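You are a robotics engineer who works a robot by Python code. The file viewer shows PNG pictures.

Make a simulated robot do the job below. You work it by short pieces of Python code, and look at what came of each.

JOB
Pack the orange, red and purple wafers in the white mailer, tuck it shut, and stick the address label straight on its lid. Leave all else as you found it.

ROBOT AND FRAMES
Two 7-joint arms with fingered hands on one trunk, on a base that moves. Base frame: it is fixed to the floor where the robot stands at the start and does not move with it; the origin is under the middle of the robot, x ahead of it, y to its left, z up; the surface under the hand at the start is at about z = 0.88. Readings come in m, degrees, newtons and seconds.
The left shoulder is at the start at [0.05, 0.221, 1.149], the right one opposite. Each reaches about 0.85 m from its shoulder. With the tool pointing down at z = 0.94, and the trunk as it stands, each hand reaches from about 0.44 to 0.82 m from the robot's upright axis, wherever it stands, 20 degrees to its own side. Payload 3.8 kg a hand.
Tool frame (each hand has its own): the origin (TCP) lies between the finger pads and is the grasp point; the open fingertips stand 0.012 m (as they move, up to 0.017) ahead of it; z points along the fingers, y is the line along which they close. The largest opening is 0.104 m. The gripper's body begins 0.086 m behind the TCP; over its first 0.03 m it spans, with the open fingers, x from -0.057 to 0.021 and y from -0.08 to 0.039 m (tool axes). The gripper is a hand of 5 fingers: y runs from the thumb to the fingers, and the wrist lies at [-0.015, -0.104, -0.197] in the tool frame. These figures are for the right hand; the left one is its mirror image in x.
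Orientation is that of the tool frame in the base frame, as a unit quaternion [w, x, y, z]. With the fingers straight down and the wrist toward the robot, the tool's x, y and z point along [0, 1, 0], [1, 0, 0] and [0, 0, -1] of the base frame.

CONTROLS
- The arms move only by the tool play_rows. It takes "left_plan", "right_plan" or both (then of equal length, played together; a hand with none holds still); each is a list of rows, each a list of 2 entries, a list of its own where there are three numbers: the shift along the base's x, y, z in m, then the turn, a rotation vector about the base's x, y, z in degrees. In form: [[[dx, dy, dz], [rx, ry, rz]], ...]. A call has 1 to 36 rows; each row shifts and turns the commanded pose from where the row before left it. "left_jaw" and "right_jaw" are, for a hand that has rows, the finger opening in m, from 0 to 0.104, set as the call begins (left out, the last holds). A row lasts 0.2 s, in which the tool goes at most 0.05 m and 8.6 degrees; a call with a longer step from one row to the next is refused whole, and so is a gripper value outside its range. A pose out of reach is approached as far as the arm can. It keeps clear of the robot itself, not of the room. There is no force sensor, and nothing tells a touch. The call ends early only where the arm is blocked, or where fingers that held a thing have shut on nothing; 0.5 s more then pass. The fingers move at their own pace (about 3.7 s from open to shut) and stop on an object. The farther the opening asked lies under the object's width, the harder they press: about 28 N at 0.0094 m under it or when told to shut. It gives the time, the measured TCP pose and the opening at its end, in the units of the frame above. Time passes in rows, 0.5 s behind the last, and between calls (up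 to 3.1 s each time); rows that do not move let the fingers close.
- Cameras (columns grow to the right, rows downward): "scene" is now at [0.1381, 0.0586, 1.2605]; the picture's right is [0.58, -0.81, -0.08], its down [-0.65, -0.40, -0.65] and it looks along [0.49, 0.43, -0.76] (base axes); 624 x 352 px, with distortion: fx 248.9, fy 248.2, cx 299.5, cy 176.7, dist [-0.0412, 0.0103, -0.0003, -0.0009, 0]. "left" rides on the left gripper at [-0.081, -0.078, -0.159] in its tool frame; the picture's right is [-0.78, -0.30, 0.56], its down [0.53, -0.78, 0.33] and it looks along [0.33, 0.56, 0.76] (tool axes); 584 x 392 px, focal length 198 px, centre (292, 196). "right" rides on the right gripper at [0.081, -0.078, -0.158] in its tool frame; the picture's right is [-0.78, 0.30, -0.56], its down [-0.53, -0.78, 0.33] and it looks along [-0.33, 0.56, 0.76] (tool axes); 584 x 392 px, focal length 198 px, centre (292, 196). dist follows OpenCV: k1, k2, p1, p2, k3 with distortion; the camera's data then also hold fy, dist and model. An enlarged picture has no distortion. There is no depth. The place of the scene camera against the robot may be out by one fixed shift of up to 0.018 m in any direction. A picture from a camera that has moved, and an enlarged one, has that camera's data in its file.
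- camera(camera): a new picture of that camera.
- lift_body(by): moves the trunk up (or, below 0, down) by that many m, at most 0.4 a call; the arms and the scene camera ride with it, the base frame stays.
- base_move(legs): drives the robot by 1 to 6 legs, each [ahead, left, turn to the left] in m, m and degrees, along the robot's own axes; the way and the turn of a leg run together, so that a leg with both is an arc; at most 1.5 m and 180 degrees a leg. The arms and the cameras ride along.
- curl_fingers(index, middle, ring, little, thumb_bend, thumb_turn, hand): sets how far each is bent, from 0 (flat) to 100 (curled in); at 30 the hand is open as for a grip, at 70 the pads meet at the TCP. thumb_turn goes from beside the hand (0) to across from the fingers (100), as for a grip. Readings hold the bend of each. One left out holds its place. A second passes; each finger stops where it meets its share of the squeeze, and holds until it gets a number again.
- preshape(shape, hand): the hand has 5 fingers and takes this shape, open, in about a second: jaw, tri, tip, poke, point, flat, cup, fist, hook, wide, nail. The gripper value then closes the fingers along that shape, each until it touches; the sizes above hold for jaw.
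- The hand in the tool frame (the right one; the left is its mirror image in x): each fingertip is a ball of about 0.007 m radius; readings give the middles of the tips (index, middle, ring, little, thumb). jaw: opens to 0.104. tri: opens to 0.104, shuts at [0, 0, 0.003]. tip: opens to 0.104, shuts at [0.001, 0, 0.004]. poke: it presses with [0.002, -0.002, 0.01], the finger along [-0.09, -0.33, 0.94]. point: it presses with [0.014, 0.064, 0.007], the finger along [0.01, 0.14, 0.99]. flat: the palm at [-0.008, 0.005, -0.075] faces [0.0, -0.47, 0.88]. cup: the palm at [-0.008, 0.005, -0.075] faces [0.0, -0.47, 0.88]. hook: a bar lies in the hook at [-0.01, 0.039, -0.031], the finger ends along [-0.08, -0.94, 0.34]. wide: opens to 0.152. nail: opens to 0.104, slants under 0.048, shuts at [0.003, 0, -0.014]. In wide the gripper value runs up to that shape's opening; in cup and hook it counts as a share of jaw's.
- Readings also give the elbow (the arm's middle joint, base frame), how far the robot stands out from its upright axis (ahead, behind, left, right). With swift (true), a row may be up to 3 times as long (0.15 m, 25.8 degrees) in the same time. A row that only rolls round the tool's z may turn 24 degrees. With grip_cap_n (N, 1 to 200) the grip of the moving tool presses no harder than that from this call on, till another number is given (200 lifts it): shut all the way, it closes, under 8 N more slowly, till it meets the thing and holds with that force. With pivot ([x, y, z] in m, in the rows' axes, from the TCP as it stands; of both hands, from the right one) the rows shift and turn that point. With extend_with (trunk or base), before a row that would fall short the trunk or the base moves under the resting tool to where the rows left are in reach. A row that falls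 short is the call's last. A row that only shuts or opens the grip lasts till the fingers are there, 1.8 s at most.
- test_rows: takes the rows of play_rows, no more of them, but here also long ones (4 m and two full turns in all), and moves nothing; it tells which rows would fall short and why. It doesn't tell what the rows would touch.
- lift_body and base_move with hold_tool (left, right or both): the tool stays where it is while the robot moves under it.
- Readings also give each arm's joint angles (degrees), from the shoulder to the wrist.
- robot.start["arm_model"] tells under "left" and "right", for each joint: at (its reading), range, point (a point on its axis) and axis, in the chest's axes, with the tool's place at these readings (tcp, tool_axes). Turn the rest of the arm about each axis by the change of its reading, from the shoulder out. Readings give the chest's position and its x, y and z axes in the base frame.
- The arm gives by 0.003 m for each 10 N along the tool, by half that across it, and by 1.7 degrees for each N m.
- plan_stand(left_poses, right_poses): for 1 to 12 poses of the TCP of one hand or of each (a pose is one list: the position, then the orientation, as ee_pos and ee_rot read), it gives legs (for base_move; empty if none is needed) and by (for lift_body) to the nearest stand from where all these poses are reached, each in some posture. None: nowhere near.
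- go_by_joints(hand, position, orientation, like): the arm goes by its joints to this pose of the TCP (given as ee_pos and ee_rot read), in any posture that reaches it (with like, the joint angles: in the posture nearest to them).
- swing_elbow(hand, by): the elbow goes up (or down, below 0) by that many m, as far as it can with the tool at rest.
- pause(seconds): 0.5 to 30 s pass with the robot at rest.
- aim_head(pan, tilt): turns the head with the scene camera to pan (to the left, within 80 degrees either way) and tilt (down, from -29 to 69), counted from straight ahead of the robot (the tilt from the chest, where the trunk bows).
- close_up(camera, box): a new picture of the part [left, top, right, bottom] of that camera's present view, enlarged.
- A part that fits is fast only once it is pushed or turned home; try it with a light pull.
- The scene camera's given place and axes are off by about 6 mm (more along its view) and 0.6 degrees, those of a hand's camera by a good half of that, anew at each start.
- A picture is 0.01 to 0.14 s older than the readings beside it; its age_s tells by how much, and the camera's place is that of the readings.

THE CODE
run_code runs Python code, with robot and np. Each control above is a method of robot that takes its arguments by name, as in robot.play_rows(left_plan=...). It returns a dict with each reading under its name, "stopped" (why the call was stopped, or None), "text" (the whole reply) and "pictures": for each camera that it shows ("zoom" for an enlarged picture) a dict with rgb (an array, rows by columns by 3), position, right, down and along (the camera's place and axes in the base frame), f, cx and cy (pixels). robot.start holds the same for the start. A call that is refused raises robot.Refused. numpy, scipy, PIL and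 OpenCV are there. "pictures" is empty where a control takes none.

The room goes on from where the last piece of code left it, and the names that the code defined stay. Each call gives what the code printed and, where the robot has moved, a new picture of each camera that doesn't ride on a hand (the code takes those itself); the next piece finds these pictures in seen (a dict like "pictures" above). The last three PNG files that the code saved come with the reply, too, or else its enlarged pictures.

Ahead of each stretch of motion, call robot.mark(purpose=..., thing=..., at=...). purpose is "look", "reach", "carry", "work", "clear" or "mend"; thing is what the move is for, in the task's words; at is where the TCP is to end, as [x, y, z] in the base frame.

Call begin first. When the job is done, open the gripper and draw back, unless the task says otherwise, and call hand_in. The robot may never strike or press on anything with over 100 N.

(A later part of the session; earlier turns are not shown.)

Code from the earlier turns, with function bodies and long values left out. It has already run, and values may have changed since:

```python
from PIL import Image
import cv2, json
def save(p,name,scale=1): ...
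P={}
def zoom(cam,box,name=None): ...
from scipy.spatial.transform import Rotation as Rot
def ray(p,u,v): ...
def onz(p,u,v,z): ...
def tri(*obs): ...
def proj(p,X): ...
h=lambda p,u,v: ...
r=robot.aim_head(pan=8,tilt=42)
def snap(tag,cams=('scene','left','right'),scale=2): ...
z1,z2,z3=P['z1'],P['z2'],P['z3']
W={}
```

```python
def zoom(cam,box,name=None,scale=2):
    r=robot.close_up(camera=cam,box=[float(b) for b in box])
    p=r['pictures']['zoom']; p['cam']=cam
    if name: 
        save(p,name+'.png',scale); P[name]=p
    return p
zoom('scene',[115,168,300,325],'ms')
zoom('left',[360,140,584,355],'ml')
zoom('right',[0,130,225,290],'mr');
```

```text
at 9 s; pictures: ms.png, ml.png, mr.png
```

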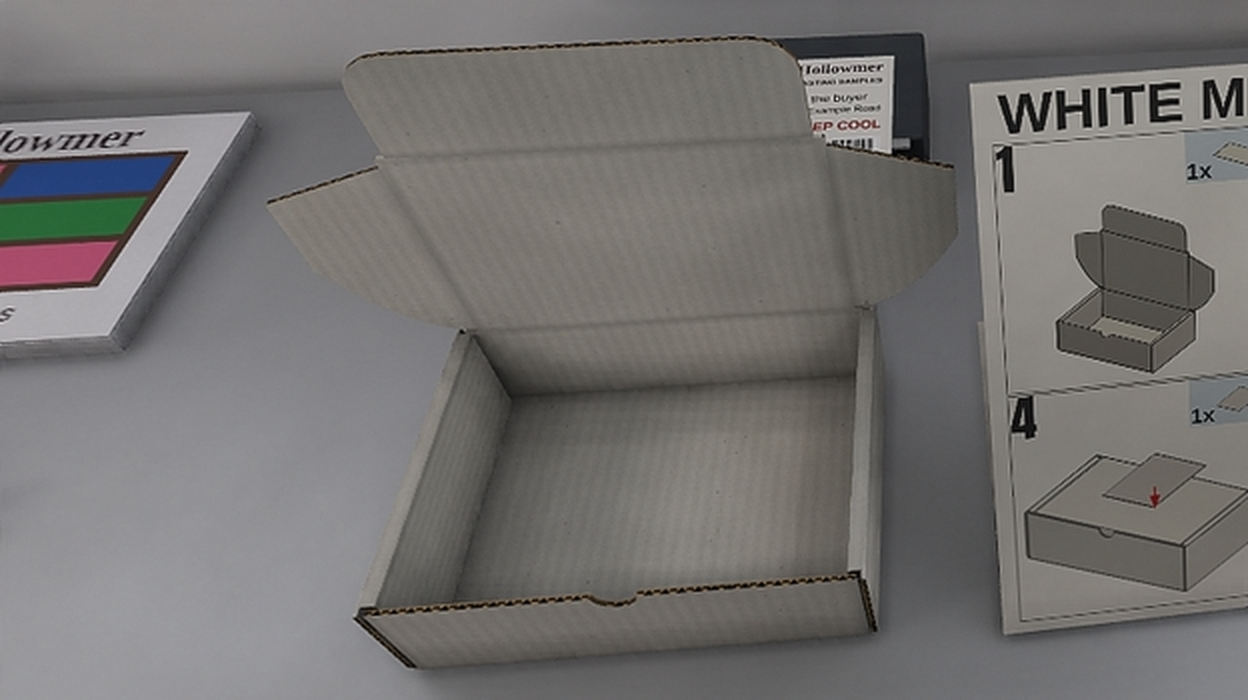

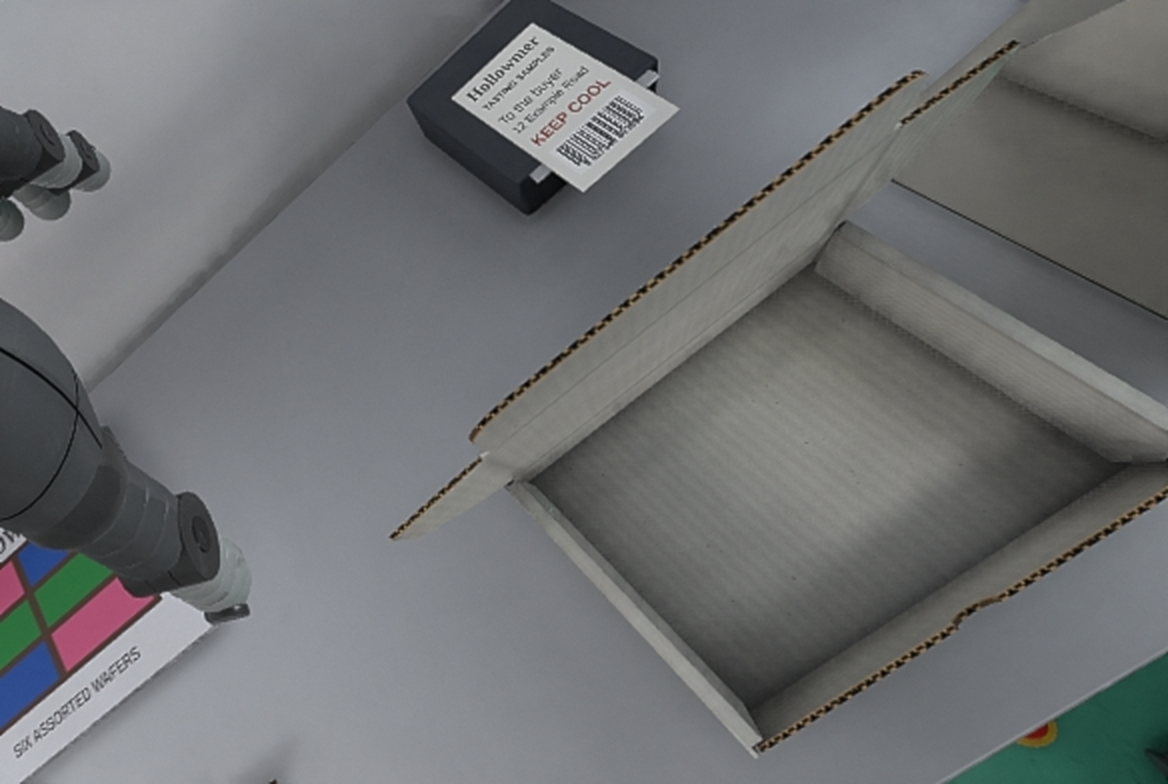

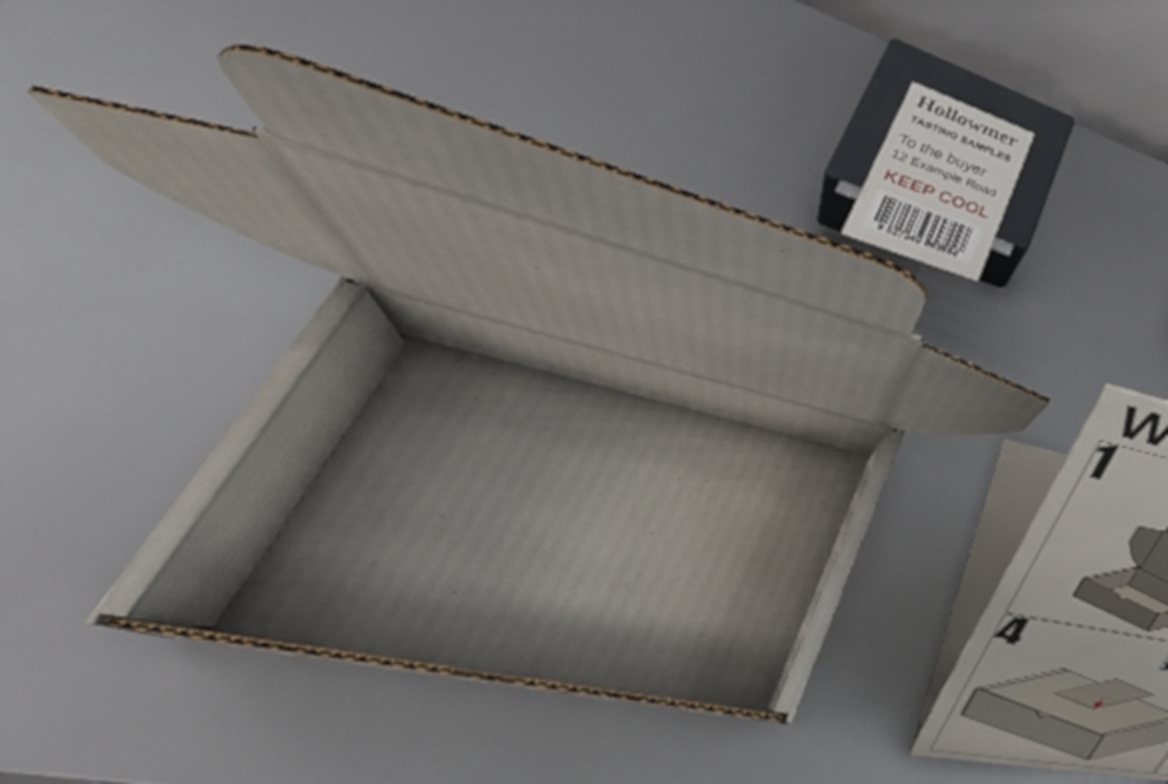

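```python
from scipy.optimize import least_squares
for k in ['scene','s2','s3','as','ls']: P[k]['cam']='scene'
for k in ['left','al','wl','ll','lc']: P[k]['cam']='left'
for k in ['right','ar','wr','lr']: P[k]['cam']='right'
def H(k,u,v): return (k,u/2,v/2)
OBS={
'labBL':[('ll',165,197),('lr',253,92),H('left',733,234)],
'labBR':[('ll',277,93),('lr',407,157),('ls',385,117),H('left',797,169),H('right',466,227)],
'labFL':[('ll',348,329),('lr',163,284)],
'labFR':[('ll',484,213),('lr',336,344)],
'FLt':[H('ms',354,618),H('ml',757,756),H('mr',88,623),H('scene',414,360),H('s3',642,543)],
'FRt':[H('ms',866,572),H('mr',791,721),H('scene',697,447),H('s2',214,627),H('right',333,550)],
'FLb':[H('ms',412,668),H('scene',441,407),H('s3',649,594)],
'FRb':[H('ms',877,632),H('scene',690,492),H('s2',270,657)],
'earL':[H('ms',267,204),H('ml',391,539),H('mr',30,90),H('scene',426,124),H('s3',710,332)],
'earR':[H('ms',955,167),H('ml',1019,43),H('mr',1049,399),H('scene',853,183),H('right',497,347)],
'cardTL':[H('ms',970,83),H('mr',1107,384),H('scene',912,82),H('s2',146,167),H('right',551,323)],
'cardBL':[H('ms',1004,635),H('mr',911,753),H('scene',775,532),H('s2',376,611),H('right',404,567)],
'cardTR':[H('as',950,348),H('s2',744,65)],
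'cardBR':[H('as',923,583),H('s2',782,378),H('right',704,600),H('ar',613,590)],
'flBL':[H('ms',511,398),H('mr',404,338),H('scene',526,302),H('s3',756,508),H('right',96,314)],
'flBR':[H('ms',855,374),H('mr',868,454),H('ml',815,267),H('right',372,399),H('left',1033,349)],
'lidL':[H('ms',378,158),H('ml',486,454),H('mr',255,128),H('scene',481,99),H('s3',774,322)],
'lidR':[H('ms',824,136),H('mr',920,336),H('s3',1108,418),H('right',425,288)],
'BLt':[H('ms',459,331),H('ml',507,487),H('mr',343,280),H('right',43,256),H('left',766,536)],
'BRt':[H('ms',877,307),H('ml',846,221),H('mr',904,430),H('right',398,379)],
'p1':[('wl',247,355),('wr',66,122)],'p2':[('wl',312,374),('wr',56,201)],'p3':[('wl',417,255),('wr',247,245)],'p4':[('wl',345,244),('wr',252,171)],
'r1':[('wl',380,232),('wr',273,198)],'r2':[('wl',453,246),('wr',264,272)],'r3':[('wl',586,116),('wr',427,319)],'r4':[('wl',502,110),('wr',431,248)],
'o1':[('wl',351,151),('wr',372,133)],'o2':[('wl',411,165),('wr',361,196)],'o3':[('wl',552,43),('wr',504,259)],'o4':[('wl',474,40),('wr',510,197)],
}
OBS['p1'].append(H('left',953,111))
CAL={c:np.zeros(6) for c in ['scene','left','right']}
def cor(p,cal=None):
    c=(cal or CAL)[p['cam']]
    M=np.c_[p['right'],p['down'],p['along']]
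    u,s,vt=np.linalg.svd(M);M=u@vt
    M2=M@Rot.from_rotvec(c[3:]).as_matrix()
    q=dict(p);q['position']=np.array(p['position'])+M@c[:3];q['right'],q['down'],q['along']=M2.T
    return q
FIX={}
def BA(verbose=True):
    names=list(OBS)
    X0=[tri(*[(P[k],u,v) for k,u,v in OBS[n]])[0] if n not in FIX else FIX[n][0] for n in names]
    def res(x,rep=False):
        cal={c:x[6*i:6*i+6] for i,c in enumerate(['scene','left','right'])}
        Q={k:cor(P[k],cal) for k in {o[0] for n in names for o in OBS[n]}}
        r=[]
        for i,n in enumerate(names):
            X=x[18+3*i:21+3*i];e=[]
            for k,u,v in OBS[n]:
                d=proj(Q[k],X)[0]-[u,v]
                sig=np.hypot(0.7,Q[k]['f']*0.0015)
                r+=list(d/sig);e.append(round(float(np.linalg.norm(d)/sig),1))
            if n in FIX: r+=list((X-FIX[n][0])/FIX[n][1])
            if rep: print(n,X,e)
        r+=list(cal['scene'][:3]/[.007,.007,.01])+list(cal['scene'][3:]/np.radians(0.45))
        for c in ['left','right']: r+=list(cal[c][:3]/[.0025,.0025,.004])+list(cal[c][3:]/np.radians(0.25))
        return np.array(r)
    s=least_squares(res,np.r_[np.zeros(18),np.ravel(X0)],loss='soft_l1',x_scale=0.01)
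    res(s.x,verbose)
    for i,c in enumerate(['scene','left','right']): CAL[c]=s.x[6*i:6*i+6];print(c,CAL[c][:3],np.degrees(CAL[c][3:]))
    return {n:s.x[18+3*i:21+3*i] for i,n in enumerate(names)}
X=BA()
```

```text
labBL [0.6395 0.2732 0.9574] [0.4, 0.4, 0.5]
labBR [0.6562 0.1992 0.9579] [1.1, 0.2, 0.4, 1.3, 0.7]
labFL [0.5298 0.248  0.9537] [0.1, 0.1]
labFR [0.5467 0.1736 0.9542] [0.1, 0.2]
FLt [0.2429 0.3558 0.956 ] [0.2, 0.4, 0.1, 0.2, 0.7]
FRt [0.2962 0.1242 0.9607] [1.8, 0.8, 0.3, 2.3, 1.3]
FLb [0.243  0.3542 0.8888] [0.1, 0.3, 0.1]
FRb [0.2956 0.1237 0.8898] [0.5, 1.0, 0.2]
earL [0.3815 0.4404 1.0757] [0.3, 0.6, 0.6, 0.7, 0.5]
earR [0.4573 0.109  1.0771] [1.2, 0.7, 0.7, 0.7, 0.7]
cardTL [0.4512 0.0964 1.1451] [0.6, 0.8, 0.7, 0.5, 1.7]
cardBL [0.3057 0.0576 0.8857] [0.6, 0.1, 0.4, 0.6, 1.1]
cardTR [ 0.5571 -0.3106  1.1457] [0.2, 0.2]
cardBR [ 0.4133 -0.3502  0.8864] [0.5, 0.7, 1.5, 1.4]
flBL [0.3909 0.3796 0.8883] [0.3, 0.7, 0.1, 0.9, 1.0]
flBR [0.4377 0.1697 0.8963] [3.5, 2.0, 1.5, 1.8, 0.4]
lidL [0.3957 0.3776 1.1051] [0.2, 1.8, 2.0, 1.5, 1.4]
lidR [0.4442 0.1711 1.1055] [1.4, 0.1, 0.8, 0.2]
BLt [0.3915 0.3881 0.9577] [1.0, 1.5, 1.1, 0.8, 1.4]
BRt [0.4448 0.1584 0.9567] [1.6, 1.0, 0.8, 1.1]
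p1 [0.651  0.0611 0.899 ] [0.6, 0.3, 0.3]
p2 [0.6019 0.0431 0.899 ] [0.8, 0.9]
p3 [ 0.6483 -0.0771  0.8947] [0.2, 0.3]
p4 [ 0.6974 -0.0598  0.8937] [0.1, 0.1]
r1 [ 0.6876 -0.0802  0.895 ] [0.2, 0.3]
r2 [ 0.6379 -0.0948  0.8949] [0.1, 0.1]
r3 [ 0.6766 -0.2205  0.8915] [0.4, 0.7]
r4 [ 0.7248 -0.2038  0.8942] [0.1, 0.2]
o1 [ 0.7786 -0.1286  0.8963] [0.4, 0.5]
o2 [ 0.7295 -0.1393  0.8936] [0.1, 0.2]
o3 [ 0.7543 -0.2655  0.8928] [0.1, 0.2]
o4 [ 0.8108 -0.259   0.8859] [0.1, 0.2]
scene [-0.0043  0.0014  0.0013] [-0.141  -0.006  -0.7951]
left [-0.0111  0.0028  0.0028] [0.0601 0.0738 0.3262]
right [-0.0021 -0.0034 -0.0047] [-0.461  -0.3563  0.1175]
at 9 s; pictures: none, as the robot has not moved
```

```python
TH=np.radians(12.9)
RT=Rot.from_euler('z',TH).as_matrix()
toT=lambda X:np.asarray(X)@RT
toB=lambda X:np.asarray(X)@RT.T
for n in X: print(n,toT(X[n]))
zoom('right',[40,280,260,392],'z1')
zoom('left',[470,0,584,76],'z2')
robot.mark(purpose="look", thing="room between trunk and table", at=[0.36,0.055,1.39])
r=robot.aim_head(pan=-10,tilt=69)
def snap(tag,cams=('scene','left','right'),scale=2):
    for c in cams:
        p=robot.camera(camera=c)['pictures'][c]; p['cam']=c; P[tag+c[0]]=p
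        save(p,tag+c[0]+'.png',scale)
snap('b',['scene']); print({k:v for k,v in P['bs'].items() if k!='rgb'})
```

```text
labBL [0.6843 0.1235 0.9574]
labBR [0.6841 0.0477 0.9579]
labFL [0.5718 0.1235 0.9537]
labFR [0.5716 0.0472 0.9542]
FLt [0.3162 0.2926 0.956 ]
FRt [0.3165 0.0549 0.9607]
FLb [0.3159 0.291  0.8888]
FRb [0.3157 0.0546 0.8898]
earL [0.4702 0.3441 1.0757]
earR [0.4701 0.0041 1.0771]
cardTL [ 0.4613 -0.0067  1.1451]
cardBL [ 0.3108 -0.0121  0.8857]
cardTR [ 0.4737 -0.4271  1.1457]
cardBR [ 0.3246 -0.4336  0.8864]
flBL [0.4657 0.2828 0.8883]
flBR [0.4645 0.0677 0.8963]
lidL [0.47   0.2798 1.1051]
lidR [0.4712 0.0677 1.1055]
BLt [0.4682 0.2909 0.9577]
BRt [0.4689 0.0551 0.9567]
p1 [ 0.6482 -0.0858  0.899 ]
p2 [ 0.5963 -0.0923  0.899 ]
p3 [ 0.6148 -0.2199  0.8947]
p4 [ 0.6665 -0.214   0.8937]
r1 [ 0.6524 -0.2316  0.895 ]
r2 [ 0.6006 -0.2348  0.8949]
r3 [ 0.6103 -0.366   0.8915]
r4 [ 0.661  -0.3605  0.8942]
o1 [ 0.7302 -0.2992  0.8963]
o2 [ 0.68   -0.2986  0.8936]
o3 [ 0.676  -0.4272  0.8928]
o4 [ 0.7325 -0.4335  0.8859]
{'position': array([ 0.0639, -0.011 ,  1.4629]), 'right': array([-0.1727, -0.985 ,  0.0002]), 'down': array([-0.9181,  0.1609, -0.3622]), 'along': array([ 0.3568, -0.0628, -0.9321]), 'f': 248.9, 'cx': 299.5, 'cy': 176.7, 'fy': 248.2, 'dist': array([-0.0412,  0.0103, -0.0003, -0.0009,  0.    ]), 'model': 'radial', 'age_s': 0.028, 'cam': 'scene'}
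at 10 s; pictures: scene, z1.png, z2.png, bs.png
```

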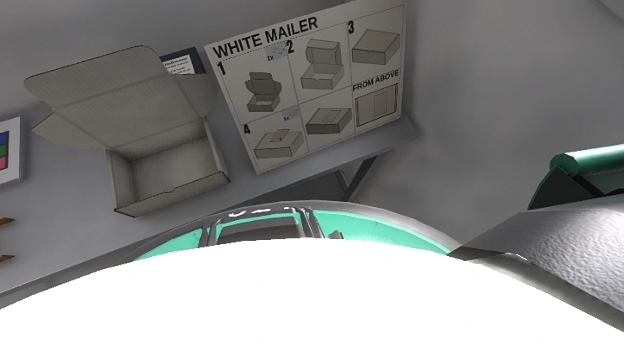

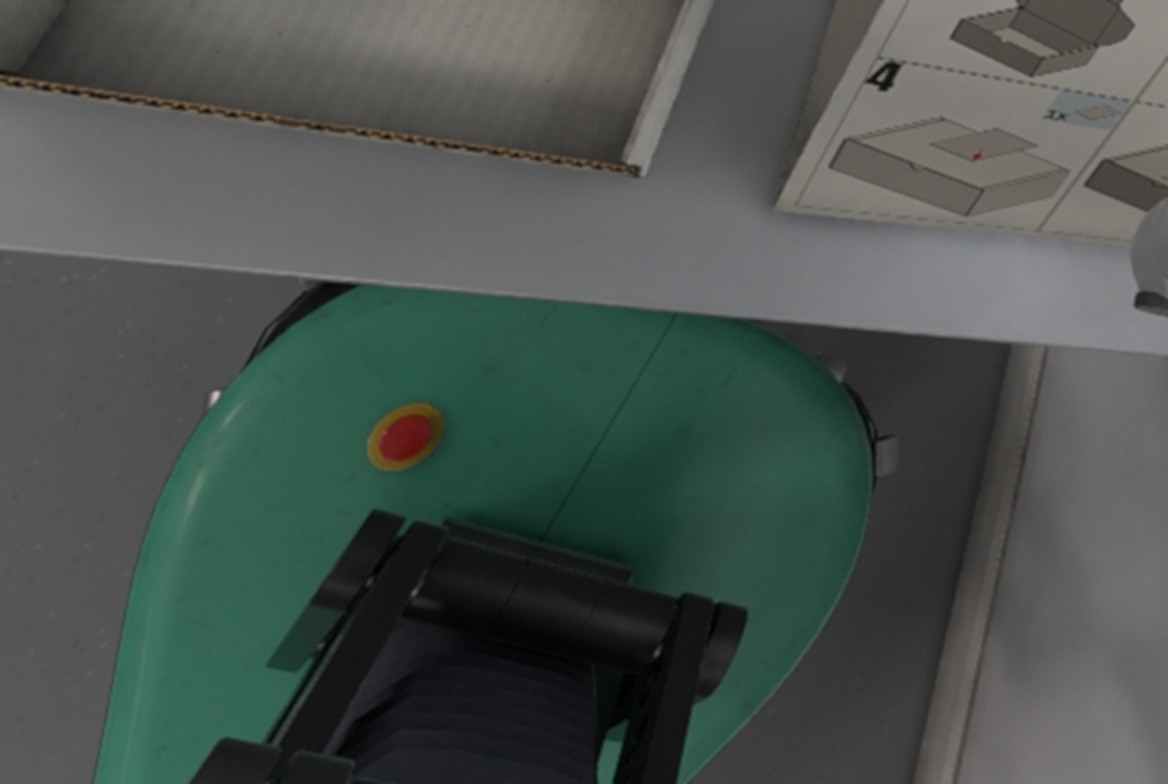

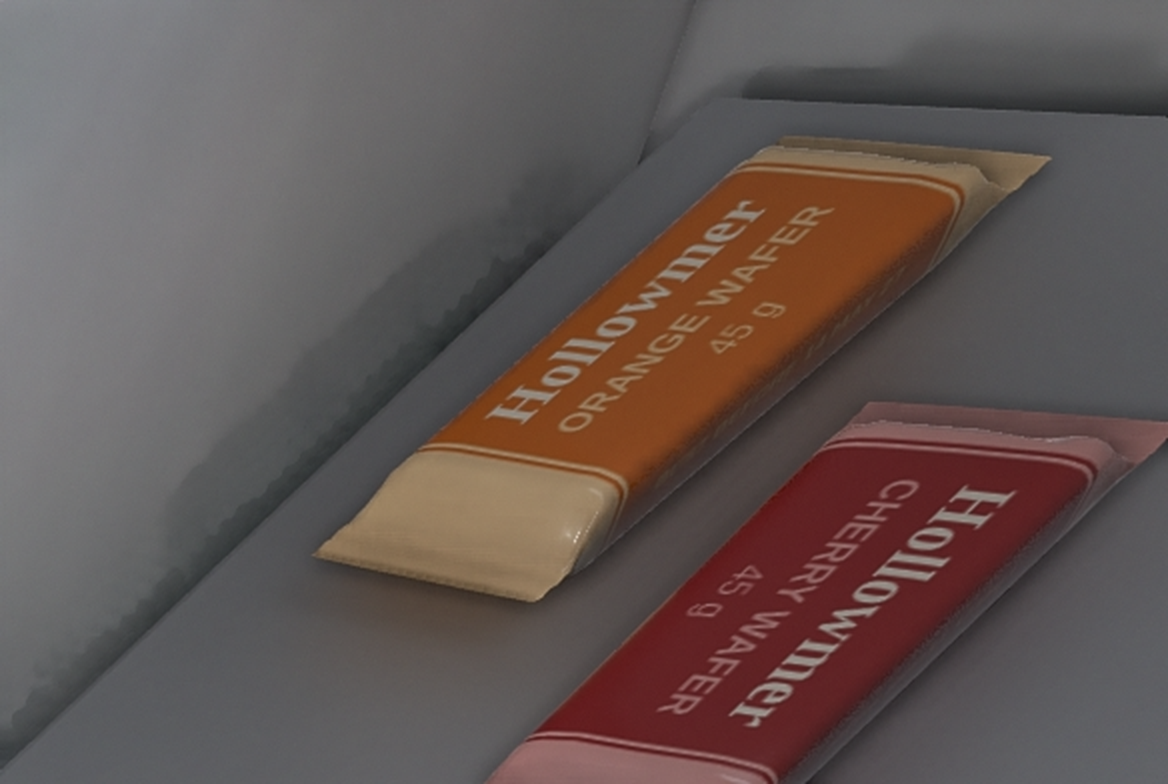

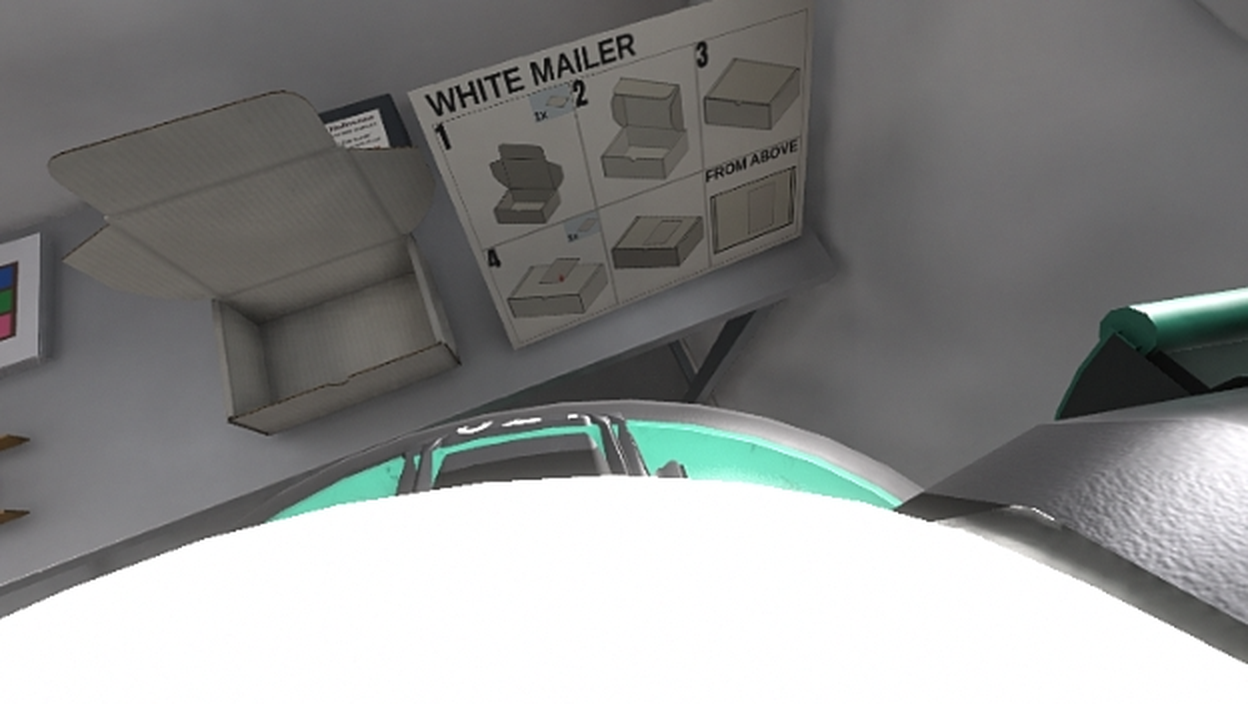

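```python
C=lambda k:cor(P[k])
def Z(k,u,v,z,s=2): return toT(onz(C(k),u/s,v/s,z))
def T3(*obs,s=2):
    x,e=tri(*[(C(k),u/s,v/s) for k,u,v in obs]); return toT(x),e
def onplane(k,u,v,axis,val,s=2,table=True):
    o,d=ray(C(k),u/s,v/s)
    if table:o,d=toT(o),toT(d)
    return o+d*(val-o[axis])/d[axis]
print('table back right corner',Z('z2',710,97,.885),'back edge',Z('z2',0,770,.885),Z('ml',250,243,.885),Z('mr',800,2,.885))
print('front edge',Z('z1',0,249,.885),Z('z1',1168,355,.885),Z('as',966,640,.885),Z('s2',842,412,.885),Z('right',710,650,.885))
print('baseboard',Z('z1',1010,345,0),Z('z1',915,783,0),Z('s2',747,703,0),Z('s2',672,620,0))
print('wall corner rays')
a=ray(C('z2'),695/2,0);b=ray(C('as'),880/2,175/2);c=ray(C('s2'),598/2,40/2);d=ray(C('right'),1000/2,195/2)
A=np.zeros((2,2));bb=np.zeros(2)
for o,dd in (a,b,c,d):
    dd=dd[:2]/np.linalg.norm(dd[:2]);M=np.eye(2)-np.outer(dd,dd);A+=M;bb+=M@o[:2]
print(toT(np.r_[np.linalg.solve(A,bb),0]))
print('leg foot',Z('s2',654,646,0))
print('knee',onplane('z1',548,553,1,0,table=False),onplane('z1',540,545,1,0,table=False),onplane('z1',675,315,1,0,table=False))
print('button',tri((C('right'),215/2,675/2),(C('z1'),405/2,437/2)))
for uv in [(208,400),(898,455),(845,370),(305,283),(135,570),(93,780),(690,780),(810,640),(865,520)]: print(uv,onz(C('z1'),uv[0]/2,uv[1]/2,0.25))
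print('link',onplane('z1',228,738,1,0.11,table=False),onplane('z1',378,511,1,0.11,table=False),onplane('z1',745,608,1,-0.11,table=False))
print('card base back',Z('ml',892,180,.887),Z('mr',1004,440,.887))
print('dispenser',[Z('ll',u,v,.955,1) for u,v in [(103,201),(270,45),(452,146),(262,320)]], Z('ll',272,362,.885,1))
print('window frame', onplane('as',918,155,1,-0.5),onplane('as',1248,380,1,-0.5))
```

```text
table back right corner [ 0.7544 -0.4476  0.885 ] back edge [ 0.7544 -0.2326  0.885 ] [0.7516 0.3187 0.885 ] [0.7534 0.2097 0.885 ]
front edge [0.2601 0.2565 0.885 ] [ 0.2608 -0.2548  0.885 ] [ 0.2569 -0.4481  0.885 ] [ 0.2611 -0.4533  0.885 ] [ 0.2622 -0.4505  0.885 ]
baseboard [ 0.1958 -0.4576  0.    ] [-0.2359 -0.463   0.    ] [ 0.0998 -0.5035  0.    ] [ 0.3205 -0.4675  0.    ]
wall corner rays
[ 0.7842 -0.4764  0.    ]
leg foot [ 0.298  -0.3976  0.    ]
knee [0.0303 0.     0.2585] [0.0166 0.     0.1678] [0.2115 0.     0.1508]
button (array([0.0901, 0.1491, 0.3397]), array([0.0007, 0.0007]))
(208, 400) [0.0642 0.2863 0.25  ]
(898, 455) [ 0.1688 -0.251   0.25  ]
(845, 370) [ 0.2205 -0.1625  0.25  ]
(305, 283) [0.1527 0.2835 0.25  ]
(135, 570) [-0.04    0.2532  0.25  ]
(93, 780) [-0.1498  0.1914  0.25  ]
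(690, 780) [-0.0893 -0.2023  0.25  ]
(810, 640) [ 0.0172 -0.248   0.25  ]
(865, 520) [ 0.1122 -0.2479  0.25  ]
link [-1.0775  0.11   -2.8998] [-0.841   0.11   -4.1943] [ 0.0819 -0.11    0.5311]
card base back [ 0.4764 -0.0044  0.887 ] [ 0.5   -0.005  0.887]
dispenser [array([0.7099, 0.1442, 0.955 ]), array([0.7092, 0.0278, 0.955 ]), array([0.604 , 0.0285, 0.955 ]), array([0.6014, 0.144 , 0.955 ])] [0.6039 0.1444 0.885 ]
window frame [ 0.7487 -0.5     1.256 ] [ 0.3087 -0.5     1.2564]
at 10 s; pictures: none, as the robot has not moved
```

```python
def sym(k,a,b,s=2):
    o,d1=ray(C(k),a[0]/s,a[1]/s);_,d2=ray(C(k),b[0]/s,b[1]/s)
    d1=d1/-d1[2];d2=d2/-d2[2]
    hh=-2*o[1]/(d1[1]+d2[1]);return o+d1*hh,o+d2*hh
print(sym('z1',(372,511),(747,608)))
print(sym('right',(243,649),(397,691)))
print(sym('right',(213,693),(443,751)))
print(sym('z1',(208,400),(898,455)))
im=Image.fromarray(P['right']['rgb']).crop((20,290,260,392)).resize((1200,510),Image.LANCZOS).point(lambda v:min(255,int(255*(v/255)**0.55)));im.save('z2.png')
p=zoom('right',[50,330,210,392],'z3')
Image.fromarray(p['rgb']).resize((1168,784)).point(lambda v:min(255,int(255*(v/255)**0.55))).save('z3.png')
```

```text
(array([0.0595, 0.138 , 0.4223]), array([ 0.061 , -0.138 ,  0.4223]))
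(array([0.1368, 0.1365, 0.3721]), array([ 0.1417, -0.1365,  0.3721]))
(array([0.1418, 0.1379, 0.6843]), array([ 0.1424, -0.1379,  0.6843]))
(array([0.033 , 0.3071, 0.0624]), array([ 0.1526, -0.3071,  0.0624]))
at 10 s; pictures: z2.png, z3.png
```

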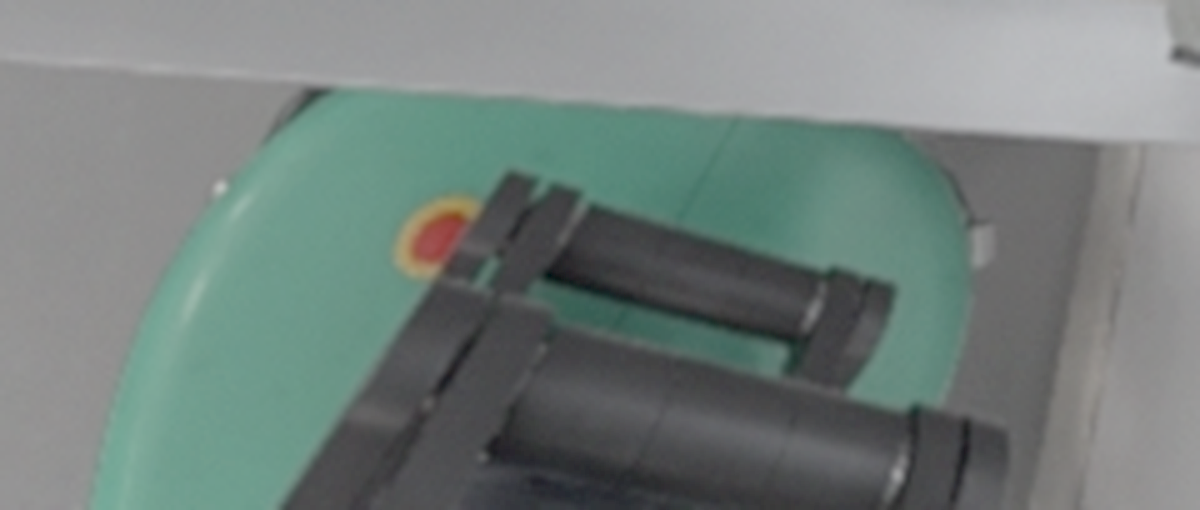

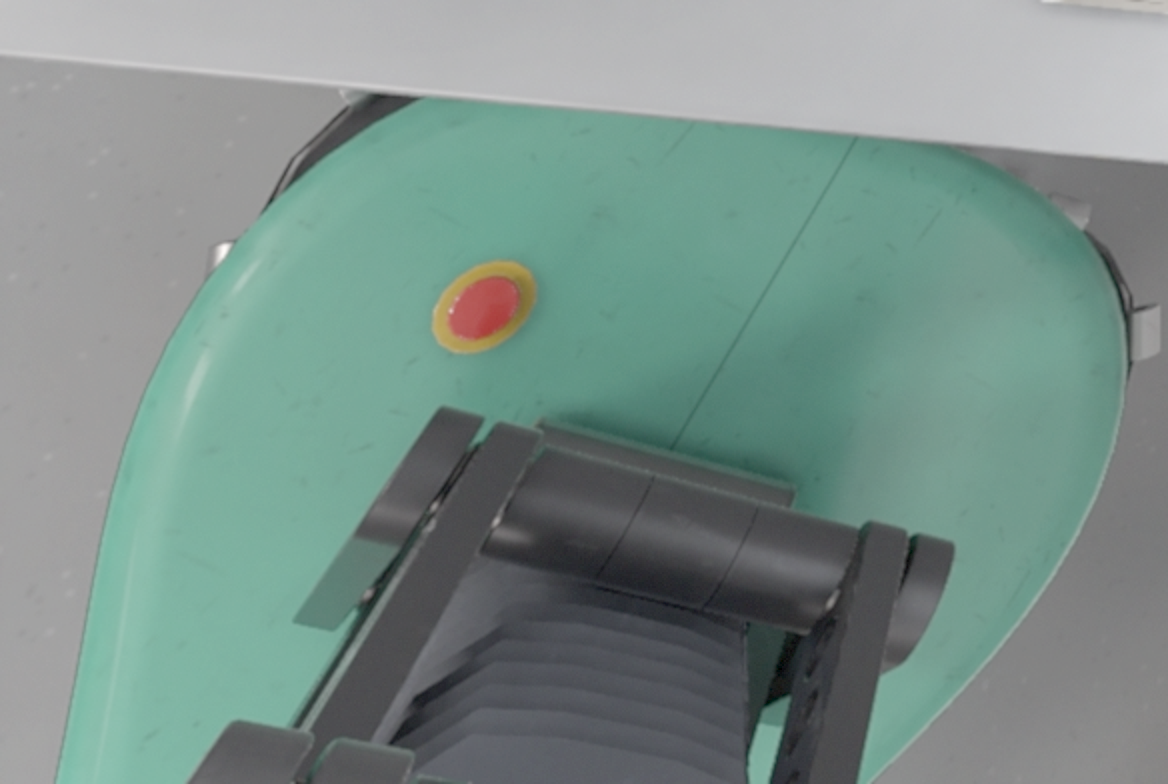

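```python
AM=robot.start['arm_model']
def rodr(a,th):
    K=np.array([[0,-a[2],a[1]],[a[2],0,-a[0]],[-a[1],a[0],0]]);return np.eye(3)+np.sin(th)*K+(1-np.cos(th))*K@K
ARM={}
for hnd in AM:
    m=AM[hnd];ax=np.array(m['axis'],float);ax/=np.linalg.norm(ax,axis=1)[:,None]
    u,s,vt=np.linalg.svd(np.array(m['tool_axes']).T)
    ARM[hnd]=dict(q0=np.array(m['at']),ax=ax,pt=np.array(m['point']),tcp=np.array(m['tcp']),R=u@vt,lim=np.array(m['range']))
def fk(hnd,q,ch):
    m=ARM[hnd];R=ch[1].copy();t=ch[0].copy();pts=[];axs=[]
    for i in range(7):
        pts.append(R@m['pt'][i]+t);axs.append(R@m['ax'][i])
        Ri=rodr(m['ax'][i],np.radians(q[i]-m['q0'][i]))
        t=t+R@(m['pt'][i]-Ri@m['pt'][i]);R=R@Ri
    return R@m['tcp']+t,R@m['R'],np.array(pts),np.array(axs)
def chest(r): 
    u,s,vt=np.linalg.svd(np.array(r['chest axes']).T);return np.array(r['chest position'],float),u@vt
def Q2R(q): return Rot.from_quat([q[1],q[2],q[3],q[0]]).as_matrix()
def R2Q(R): x,y,z,w=Rot.from_matrix(R).as_quat();return [float(w),float(x),float(y),float(z)]
def spheres(hnd,q,ch,hand=True):
    p,R,pts,axs=fk(hnd,q,ch);S=[]
    def seg(a,b,r1,r2,n):
        for s in np.linspace(0,1,n):S.append(np.r_[a+(b-a)*s,r1+(r2-r1)*s])
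    seg(pts[1],pts[2],.07,.065,2);seg(pts[2],pts[3],.06,.055,6)
    seg(pts[3],pts[4],.055,.035,4);seg(pts[4],pts[5],.032,.032,10)
    seg(pts[5]-axs[5]*.015,pts[5]+axs[5]*.015,.038,.038,2)
    seg(pts[6],pts[6]+(pts[6]-pts[5])*.9,.04,.038,3)
    sx=1 if hnd=='right' else -1
    S.append(np.r_[p+R@[sx*.083,-.082,-.165],.033])
    if hand:
        for a in [(-.015,-.01,-.095,.035),(-.035,.015,-.07,.022),(0.002,.015,-.07,.022),(0.003,-.04,-.07,.02)]:
            S.append(np.r_[p+R@[sx*a[0],a[1],a[2]],a[3]])
    return np.array(S)
print(fk('right',r['right_joint angles'],chest(r))[0],r['right_ee_pos'],fk('right',r['right_joint angles'],chest(r))[2][3],r['right_elbow'])
im=cv2.resize(P['s3']['rgb'],None,fx=3,fy=3,interpolation=cv2.INTER_CUBIC)
c=C('s3')
for s in spheres('left',robot.start['left_joint angles'],chest(robot.start))[6:]:
    uv=proj(c,s[:3])[0]*3;d=(s[:3]-c['position'])@c['along']
    cv2.circle(im,(int(uv[0]),int(uv[1])),int(3*c['f']*s[3]/d),(255,0,0),1)
Image.fromarray(im[:750,450:1400]).save('z1.png')
```

```text
[0.3594 0.0542 1.3953] [0.3606, 0.0551, 1.3953] [ 0.2901 -0.2579  1.4546] [0.2923, -0.2596, 1.4557]
at 10 s; pictures: z1.png
```

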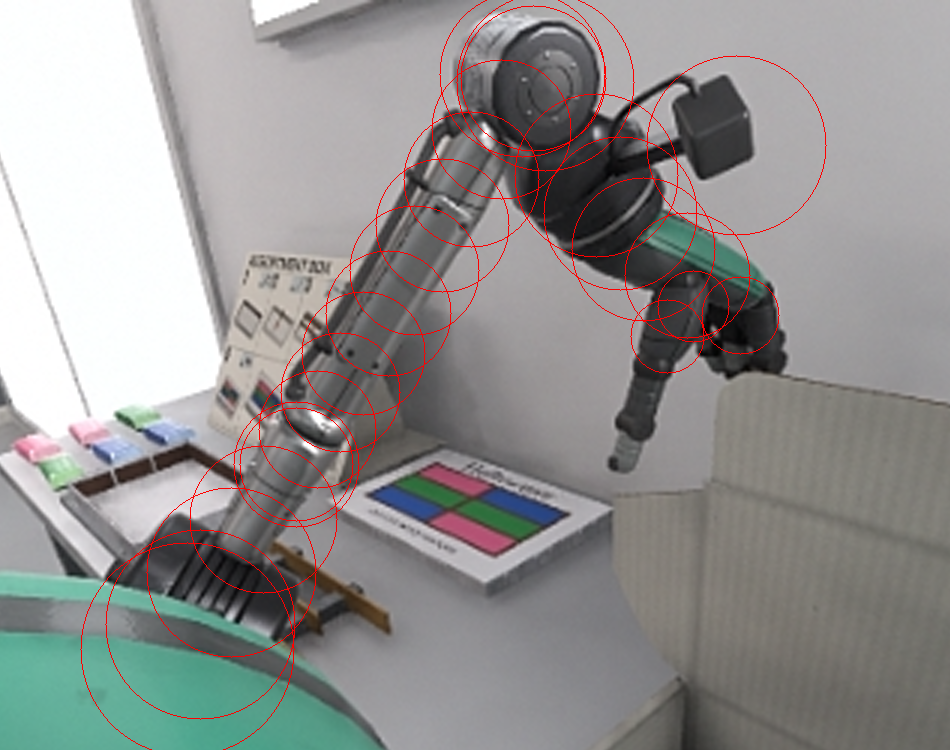

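```python
zoom('left',[490,95,584,225],'z1')
def sdbox(Pn,c,hs,R=None):
    q=Pn-np.asarray(c)
    if R is not None:q=q@R
    q=np.abs(q)-hs
    return np.linalg.norm(np.maximum(q,0),axis=1)+np.minimum(q.max(1),0)
cTL,cTR,cBL,cBR=[toT(X[k]) for k in ['cardTL','cardTR','cardBL','cardBR']]
e1=(cTL-cTR+cBL-cBR)/2;e2=(cTL-cBL+cTR-cBR)/2
w1,w2=np.linalg.norm(e1),np.linalg.norm(e2);e1/=w1;e2/=w2;e3=np.cross(e1,e2);e3/=np.linalg.norm(e3);e2=np.cross(e3,e1)
OB={'card':((cTL+cTR+cBL+cBR)/4,np.array([w1/2,w2/2,.003]),np.c_[e1,e2,e3]),
'rib':([.45,-.22,.97],np.array([.05,.005,.09]),None),
'back':([.784+.5,0,1],np.array([.5,3,2]),None),
'side':([0,-.476-.5,1],np.array([3,.5,2]),None),
'win':([.2,-.476,1.73],np.array([.47,.03,.5]),None),
'lid':([.47,.174,1.03],np.array([.003,.107,.145]),None),
'ears':([.47,.174,1.03],np.array([.003,.17,.075]),None),
'disp':([.656,.086,.92],np.array([.054,.059,.037]),None),
'table':([.507,.5,.86],np.array([.247,.95,.025]),None)}
def clear(S,obs=None):
    return {k:(sdbox(S[:,:3],*OB[k])-S[:,3]) for k in (obs or OB)}
def chT(n,t,phi,z=1.3765):
    R=Rot.from_euler('z',phi,degrees=True).as_matrix();return np.array([n,t,0])+R@[-.03,0,z],R
DOWN=np.array([[0,1,0],[1,0,0],[0,0,-1]],float).T
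def ori(yaw=0,pitch=0,roll=0):
    # pitch>0: wrist goes forward/up; roll>0: wrist goes right
    return Rot.from_euler('ZYX',[yaw,pitch,roll],degrees=True).as_matrix()@DOWN
from scipy.optimize import minimize
def ik(hnd,p,R,ch,q,iters=60):
    q=np.array(q,float);lim=ARM[hnd]['lim']
    for i in range(iters):
        p0,R0,pts,axs=fk(hnd,q,ch)
        e=np.r_[p-p0,0.2*Rot.from_matrix(R@R0.T).as_rotvec()]
        if np.linalg.norm(e)<2e-4:break
        J=np.r_[np.cross(axs,p0-pts).T,0.2*axs.T]
        act=np.ones(7)
        for _ in range(2):
            Ja=J*act
            dq=np.degrees(Ja.T@np.linalg.solve(Ja@Ja.T+1e-4*np.eye(6),e))
            act[((q<=lim[:,0])&(dq<0))|((q>=lim[:,1])&(dq>0))]=0
        dq*=min(1,25/max(1e-9,np.abs(dq).max()))
        q=np.clip(q+dq,lim[:,0],lim[:,1])
    return q,np.linalg.norm(e)
rng=np.random.default_rng(0)
def allik(hnd,p,R,ch,N=40,obs=None):
    out=[];lim=ARM[hnd]['lim']
    for i in range(N):
        q,e=ik(hnd,np.array(p),R,ch,rng.uniform(lim[:,0],lim[:,1]),40)
        if e<1e-3:
            c={k:v.min() for k,v in clear(spheres(hnd,q,ch,False),obs).items()};k=min(c,key=c.get)
            out.append((c[k],k,q,fk(hnd,q,ch)[2][3]))
    return sorted(out,key=lambda a:-a[0])
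WF={'purple':([.631,-.148,.897],8),'red':([.631,-.29,.897],4),'orange':([.705,-.35,.897],0)}
import time
t0=time.time()
for phi,t in [(0,-.03),(0,.08),(25,0),(25,.1),(45,0),(45,.1)]:
    n=0.23-0.065*np.cos(np.radians(phi))-0.138*abs(np.sin(np.radians(phi)))
    print('stand',n,t,phi)
    for k,(p,y) in WF.items():
        o=allik('right',p,ori(y,0,0),chT(n,t,phi))
        print('  ',k,[(round(a[0],3),a[1],a[2].round(),a[3].round(2)) for a in o[:1]])
print(time.time()-t0)
```

```text
stand 0.165 -0.03 0
   purple [(np.float64(0.006), 'rib', array([  91.,   25., -143.,   96.,   21.,  -38.,  117.]), array([ 0.45, -0.36,  1.36]))]
   red [(np.float64(-0.027), 'card', array([  1.,  30., -15.,  97.,  20., -54.,  16.]), array([ 0.21, -0.39,  1.12]))]
   orange [(np.float64(0.067), 'side', array([ 90., -11., 146.,  77., 139.,  33.,  66.]), array([ 0.46, -0.21,  1.35]))]
stand 0.165 0.08 0
   purple [(np.float64(0.006), 'card', array([  92.,   42., -146.,   97.,   12.,  -29.,  112.]), array([ 0.4 , -0.32,  1.36]))]
   red [(np.float64(0.011), 'rib', array([  89.,   -9.,  141.,   89.,  -37.,  -49., -124.]), array([ 0.47, -0.11,  1.35]))]
   orange [(np.float64(0.065), 'card', array([ 87.,   7., 147.,  64., 122.,  35.,  70.]), array([ 0.46, -0.19,  1.34]))]
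stand 0.11276867372240122 0 25
   purple [(np.float64(0.013), 'card', array([  89.,  -22.,  142.,  106.,  -15.,  -46., -118.]), array([0.43, 0.  , 1.35]))]
   red [(np.float64(0.011), 'rib', array([  93.,    9.,  146.,  102.,  -27.,  -51., -134.]), array([ 0.5 , -0.13,  1.37]))]
   orange [(np.float64(0.067), 'side', array([ 86.,  14., 138.,  82., 142.,  44.,  67.]), array([ 0.5 , -0.16,  1.33]))]
stand 0.11276867372240122 0.1 25
   purple [(np.float64(0.019), 'rib', array([  92.,    1.,  145.,  104.,  -25.,  -52., -132.]), array([0.49, 0.01, 1.36]))]
   red [(np.float64(0.011), 'rib', array([ -66.,  122.,  -20.,   92.,  -50.,  -29., -167.]), array([ 0.45, -0.26,  1.41]))]
   orange [(np.float64(0.068), 'side', array([ 83.,  32., 142.,  68., 128.,  45.,  69.]), array([ 0.5 , -0.15,  1.33]))]
stand 0.08645732341913086 0 45
   purple [(np.float64(0.011), 'card', array([  79.,   -7.,  135.,  112.,  -12.,  -58., -109.]), array([0.44, 0.06, 1.3 ]))]
   red [(np.float64(0.011), 'rib', array([ -55.,  116.,  -38.,  104.,  -36.,  -40., -171.]), array([ 0.52, -0.27,  1.42]))]
   orange [(np.float64(0.07), 'side', array([ 71.,  29., 132.,  85., 150.,  58.,  76.]), array([ 0.52, -0.1 ,  1.28]))]
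stand 0.08645732341913086 0.1 45
   purple [(np.float64(0.023), 'rib', array([  98.,   36.,  147.,  107.,  -30.,  -55., -146.]), array([ 0.54, -0.02,  1.38]))]
   red [(np.float64(0.011), 'rib', array([  30.,  104., -112.,   92.,  -62.,  -24., -172.]), array([ 0.43, -0.28,  1.41]))]
   orange [(np.float64(0.067), 'card', array([ 59.,  44., 136.,  67., 145.,  60.,  80.]), array([ 0.52, -0.09,  1.26]))]
3.9362313747406006
at 10 s; pictures: z1.png
```

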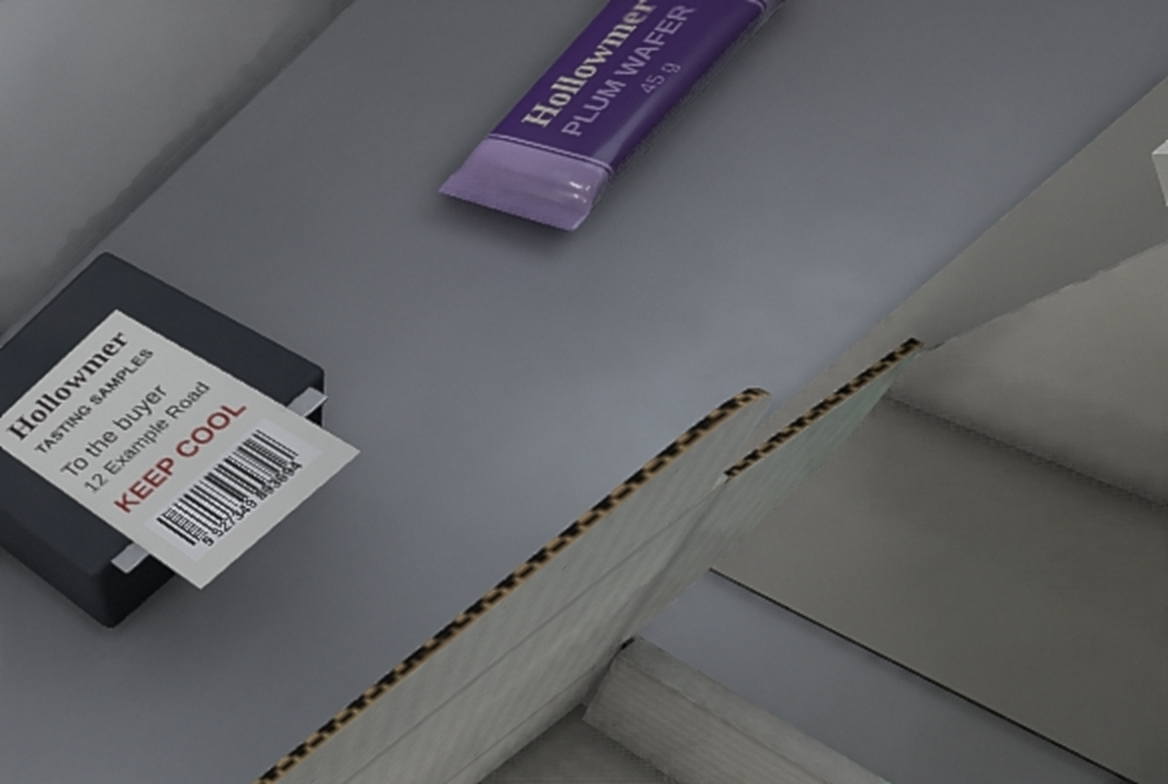

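```python
OB['rib']=([.44,-.22,.91],np.array([.06,.005,.04]),None)
def best(hnd,p,R,ch,q0,margin=12,obs=None):
    lim=ARM[hnd]['lim'];p=np.array(p)
    q0,e=ik(hnd,p,R,ch,q0)
    def eq(x):
        p0,R0,_,_=fk(hnd,np.degrees(x[:7]),ch);return np.r_[p-p0,0.2*Rot.from_matrix(R@R0.T).as_rotvec()]
    def ine(x):
        c=clear(spheres(hnd,np.degrees(x[:7]),ch,False),obs);return np.concatenate(list(c.values()))-x[7]
    s=minimize(lambda x:-x[7],np.r_[np.radians(q0),-.05],method='SLSQP',bounds=[(np.radians(a+margin),np.radians(b-margin)) for a,b in lim]+[(-1,.06)],constraints=[{'type':'eq','fun':eq},{'type':'ineq','fun':ine}],options=dict(maxiter=40,ftol=1e-6))
    q=np.degrees(s.x[:7]);c={k:v.min() for k,v in clear(spheres(hnd,q,ch,False),obs).items()};k=min(c,key=c.get)
    return round(float(c[k]),3),k,q.round(),fk(hnd,q,ch)[2][3].round(2),round(float(np.linalg.norm(eq(s.x))),3)
def nmax(phi): return 0.23-0.065*np.cos(np.radians(phi))-0.138*abs(np.sin(np.radians(phi)))
for hnd,q0,stands in [('left',[90,20,125,90,20,-40,100],[(-20,-.12),(-40,-.1),(-60,-.1),(-75,-.1)]),
                      ('right',[90,50,-125,90,0,-40,120],[(0,.05),(30,.1),(45,.15),(60,.15),(75,.2)]),
                      ('right',[85,30,130,100,-30,-50,-130],[(25,0),(45,0),(60,0)])]:
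    for phi,t in stands:
        print(hnd,'stand',round(nmax(phi),3),t,phi)
        for k,(p,y) in WF.items():
            print('  ',k,best(hnd,p,ori(y,5,0),chT(nmax(phi),t,phi),q0))
```

```text
left stand 0.122 -0.12 -20
   purple (-0.003, 'back', array([ 87., -11., 135.,  63.,  67.,  22., 160.]), array([ 0.47, -0.05,  1.34]), 0.254)
   red (-0.028, 'back', array([113., -11., 135.,  86.,  41.,  -8., 160.]), array([ 0.45, -0.04,  1.47]), 0.615)
   orange (-0.092, 'back', array([ 93., -11., 135.,  54.,  46.,   3., 160.]), array([ 0.47, -0.05,  1.37]), 0.468)
left stand 0.092 -0.1 -40
   purple (0.05, 'back', array([ 92., -11., 135.,  94., 152.,  16.,  89.]), array([ 0.44, -0.15,  1.37]), 0.207)
   red (-0.005, 'back', array([ 89., -11., 135.,  75., 152.,   6.,  88.]), array([ 0.44, -0.15,  1.35]), 0.283)
   orange (-0.015, 'back', array([ 84., -11., 135.,  58.,  81.,   7., 160.]), array([ 0.44, -0.15,  1.33]), 0.198)
left stand 0.078 -0.1 -60
   purple (0.024, 'card', array([ 82., -11., 132., 109., 152.,  28., 121.]), array([ 0.39, -0.26,  1.32]), 0.096)
   red (0.064, 'back', array([ 91., -11., 135.,  91., 111.,   7., 154.]), array([ 0.39, -0.27,  1.36]), 0.143)
   orange (0.01, 'side', array([ 92., -11., 134.,  70.,  81.,   7., 160.]), array([ 0.39, -0.27,  1.37]), 0.125)
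left stand 0.08 -0.1 -75
   purple (0.037, 'card', array([158.,  76., 135., 118.,  27., -52., 153.]), array([ 0.58, -0.01,  1.41]), 0.014)
   red (0.004, 'card', array([ 86., -11., 135., 103., 139.,  18., 135.]), array([ 0.34, -0.34,  1.34]), 0.034)
   orange (0.012, 'side', array([ 86.,  -2., 135.,  82., 103.,  14., 160.]), array([ 0.38, -0.33,  1.34]), 0.003)
right stand 0.165 0.05 0
   purple (0.019, 'card', array([  87.,   42., -135.,   95.,   31.,  -32.,   91.]), array([ 0.41, -0.35,  1.34]), 0.0)
   red (-0.017, 'win', array([  87.,   58., -135.,   90.,   39.,  -20.,   72.]), array([ 0.35, -0.41,  1.35]), 0.0)
   orange (0.017, 'win', array([  83.,   48., -135.,   65.,   90.,  -13.,   29.]), array([ 0.38, -0.37,  1.33]), 0.0)
right stand 0.105 0.1 30
   purple (0.017, 'card', array([  85.,   88., -135.,  103.,   22.,  -28.,   89.]), array([ 0.39, -0.32,  1.35]), 0.0)
   red (0.02, 'card', array([-32., 102., -37.,  91., -37., -10., 160.]), array([ 0.41, -0.32,  1.4 ]), 0.0)
   orange (0.053, 'card', array([  77.,   85., -135.,   65.,  145.,   -8.,  -27.]), array([ 0.4 , -0.32,  1.35]), 0.0)
right stand 0.086 0.15 45
   purple (0.036, 'card', array([  4., 104., -79., 101., -33., -20., 160.]), array([ 0.46, -0.2 ,  1.42]), 0.0)
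   red (0.033, 'card', array([-32., 102., -67.,  81., 102.,  31.,  41.]), array([ 0.48, -0.19,  1.4 ]), 0.002)
   orange (0.071, 'side', array([  43.,   88., -135.,   50.,   61.,   27.,   84.]), array([ 0.46, -0.2 ,  1.34]), 0.0)
right stand 0.078 0.15 60
   purple (0.051, 'card', array([  69.,  124., -135.,  100.,  -47.,  -10.,  160.]), array([ 0.42, -0.2 ,  1.41]), 0.052)
   red (0.058, 'card', array([  89.,  135., -135.,   76.,  -16.,   11.,  112.]), array([ 0.37, -0.23,  1.36]), 0.121)
   orange (0.024, 'card', array([ 116.,  135., -135.,   42.,  -53.,   32.,  132.]), array([ 0.38, -0.2 ,  1.28]), 0.017)
right stand 0.08 0.2 75
   purple (0.016, 'back', array([  79.,  135., -135.,   91.,  -69.,   -7.,  160.]), array([ 0.46, -0.09,  1.39]), 0.239)
   red (-0.047, 'back', array([ 103.,  135., -135.,   34.,    4.,   41.,  101.]), array([ 0.46, -0.08,  1.31]), 0.301)
   orange (-0.028, 'back', array([ 107.,  135., -135.,   27.,  -15.,   39.,  109.]), array([ 0.46, -0.08,  1.3 ]), 0.208)
right stand 0.113 0 25
   purple (0.056, 'card', array([  94.,  -11.,  135.,  104.,  -24.,  -40., -118.]), array([ 0.46, -0.04,  1.38]), 0.143)
   red (0.035, 'card', array([  85.,   -2.,  135.,  100.,  -32.,  -52., -113.]), array([ 0.48, -0.08,  1.33]), 0.0)
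   orange (0.07, 'side', array([  84.,   13.,  135.,   79.,  -47.,  -43., -102.]), array([ 0.5 , -0.16,  1.33]), 0.0)
right stand 0.086 0 45
   purple (0.03, 'card', array([  82.,   -5.,  135.,  110.,  -22.,  -54., -106.]), array([0.45, 0.06, 1.32]), 0.0)
   red (0.039, 'card', array([  79.,   21.,  135.,  103.,  -30.,  -62., -114.]), array([ 0.52, -0.05,  1.31]), 0.0)
   orange (0.07, 'side', array([  78.,   34.,  134.,   82.,  -42.,  -52., -103.]), array([ 0.53, -0.12,  1.31]), 0.0)
right stand 0.078 0 60
   purple (0.026, 'lid', array([  74.,   10.,  135.,  113.,  -19.,  -64., -104.]), array([0.47, 0.09, 1.28]), 0.0)
   red (0.041, 'card', array([ 113.,   67.,  131.,  102.,  -45.,  -48., -145.]), array([ 0.56, -0.16,  1.4 ]), 0.0)
   orange (0.064, 'side', array([ 114.,   76.,  131.,   80.,  -61.,  -37., -126.]), array([ 0.55, -0.2 ,  1.38]), 0.0)
at 10 s; pictures: none, as the robot has not moved
```

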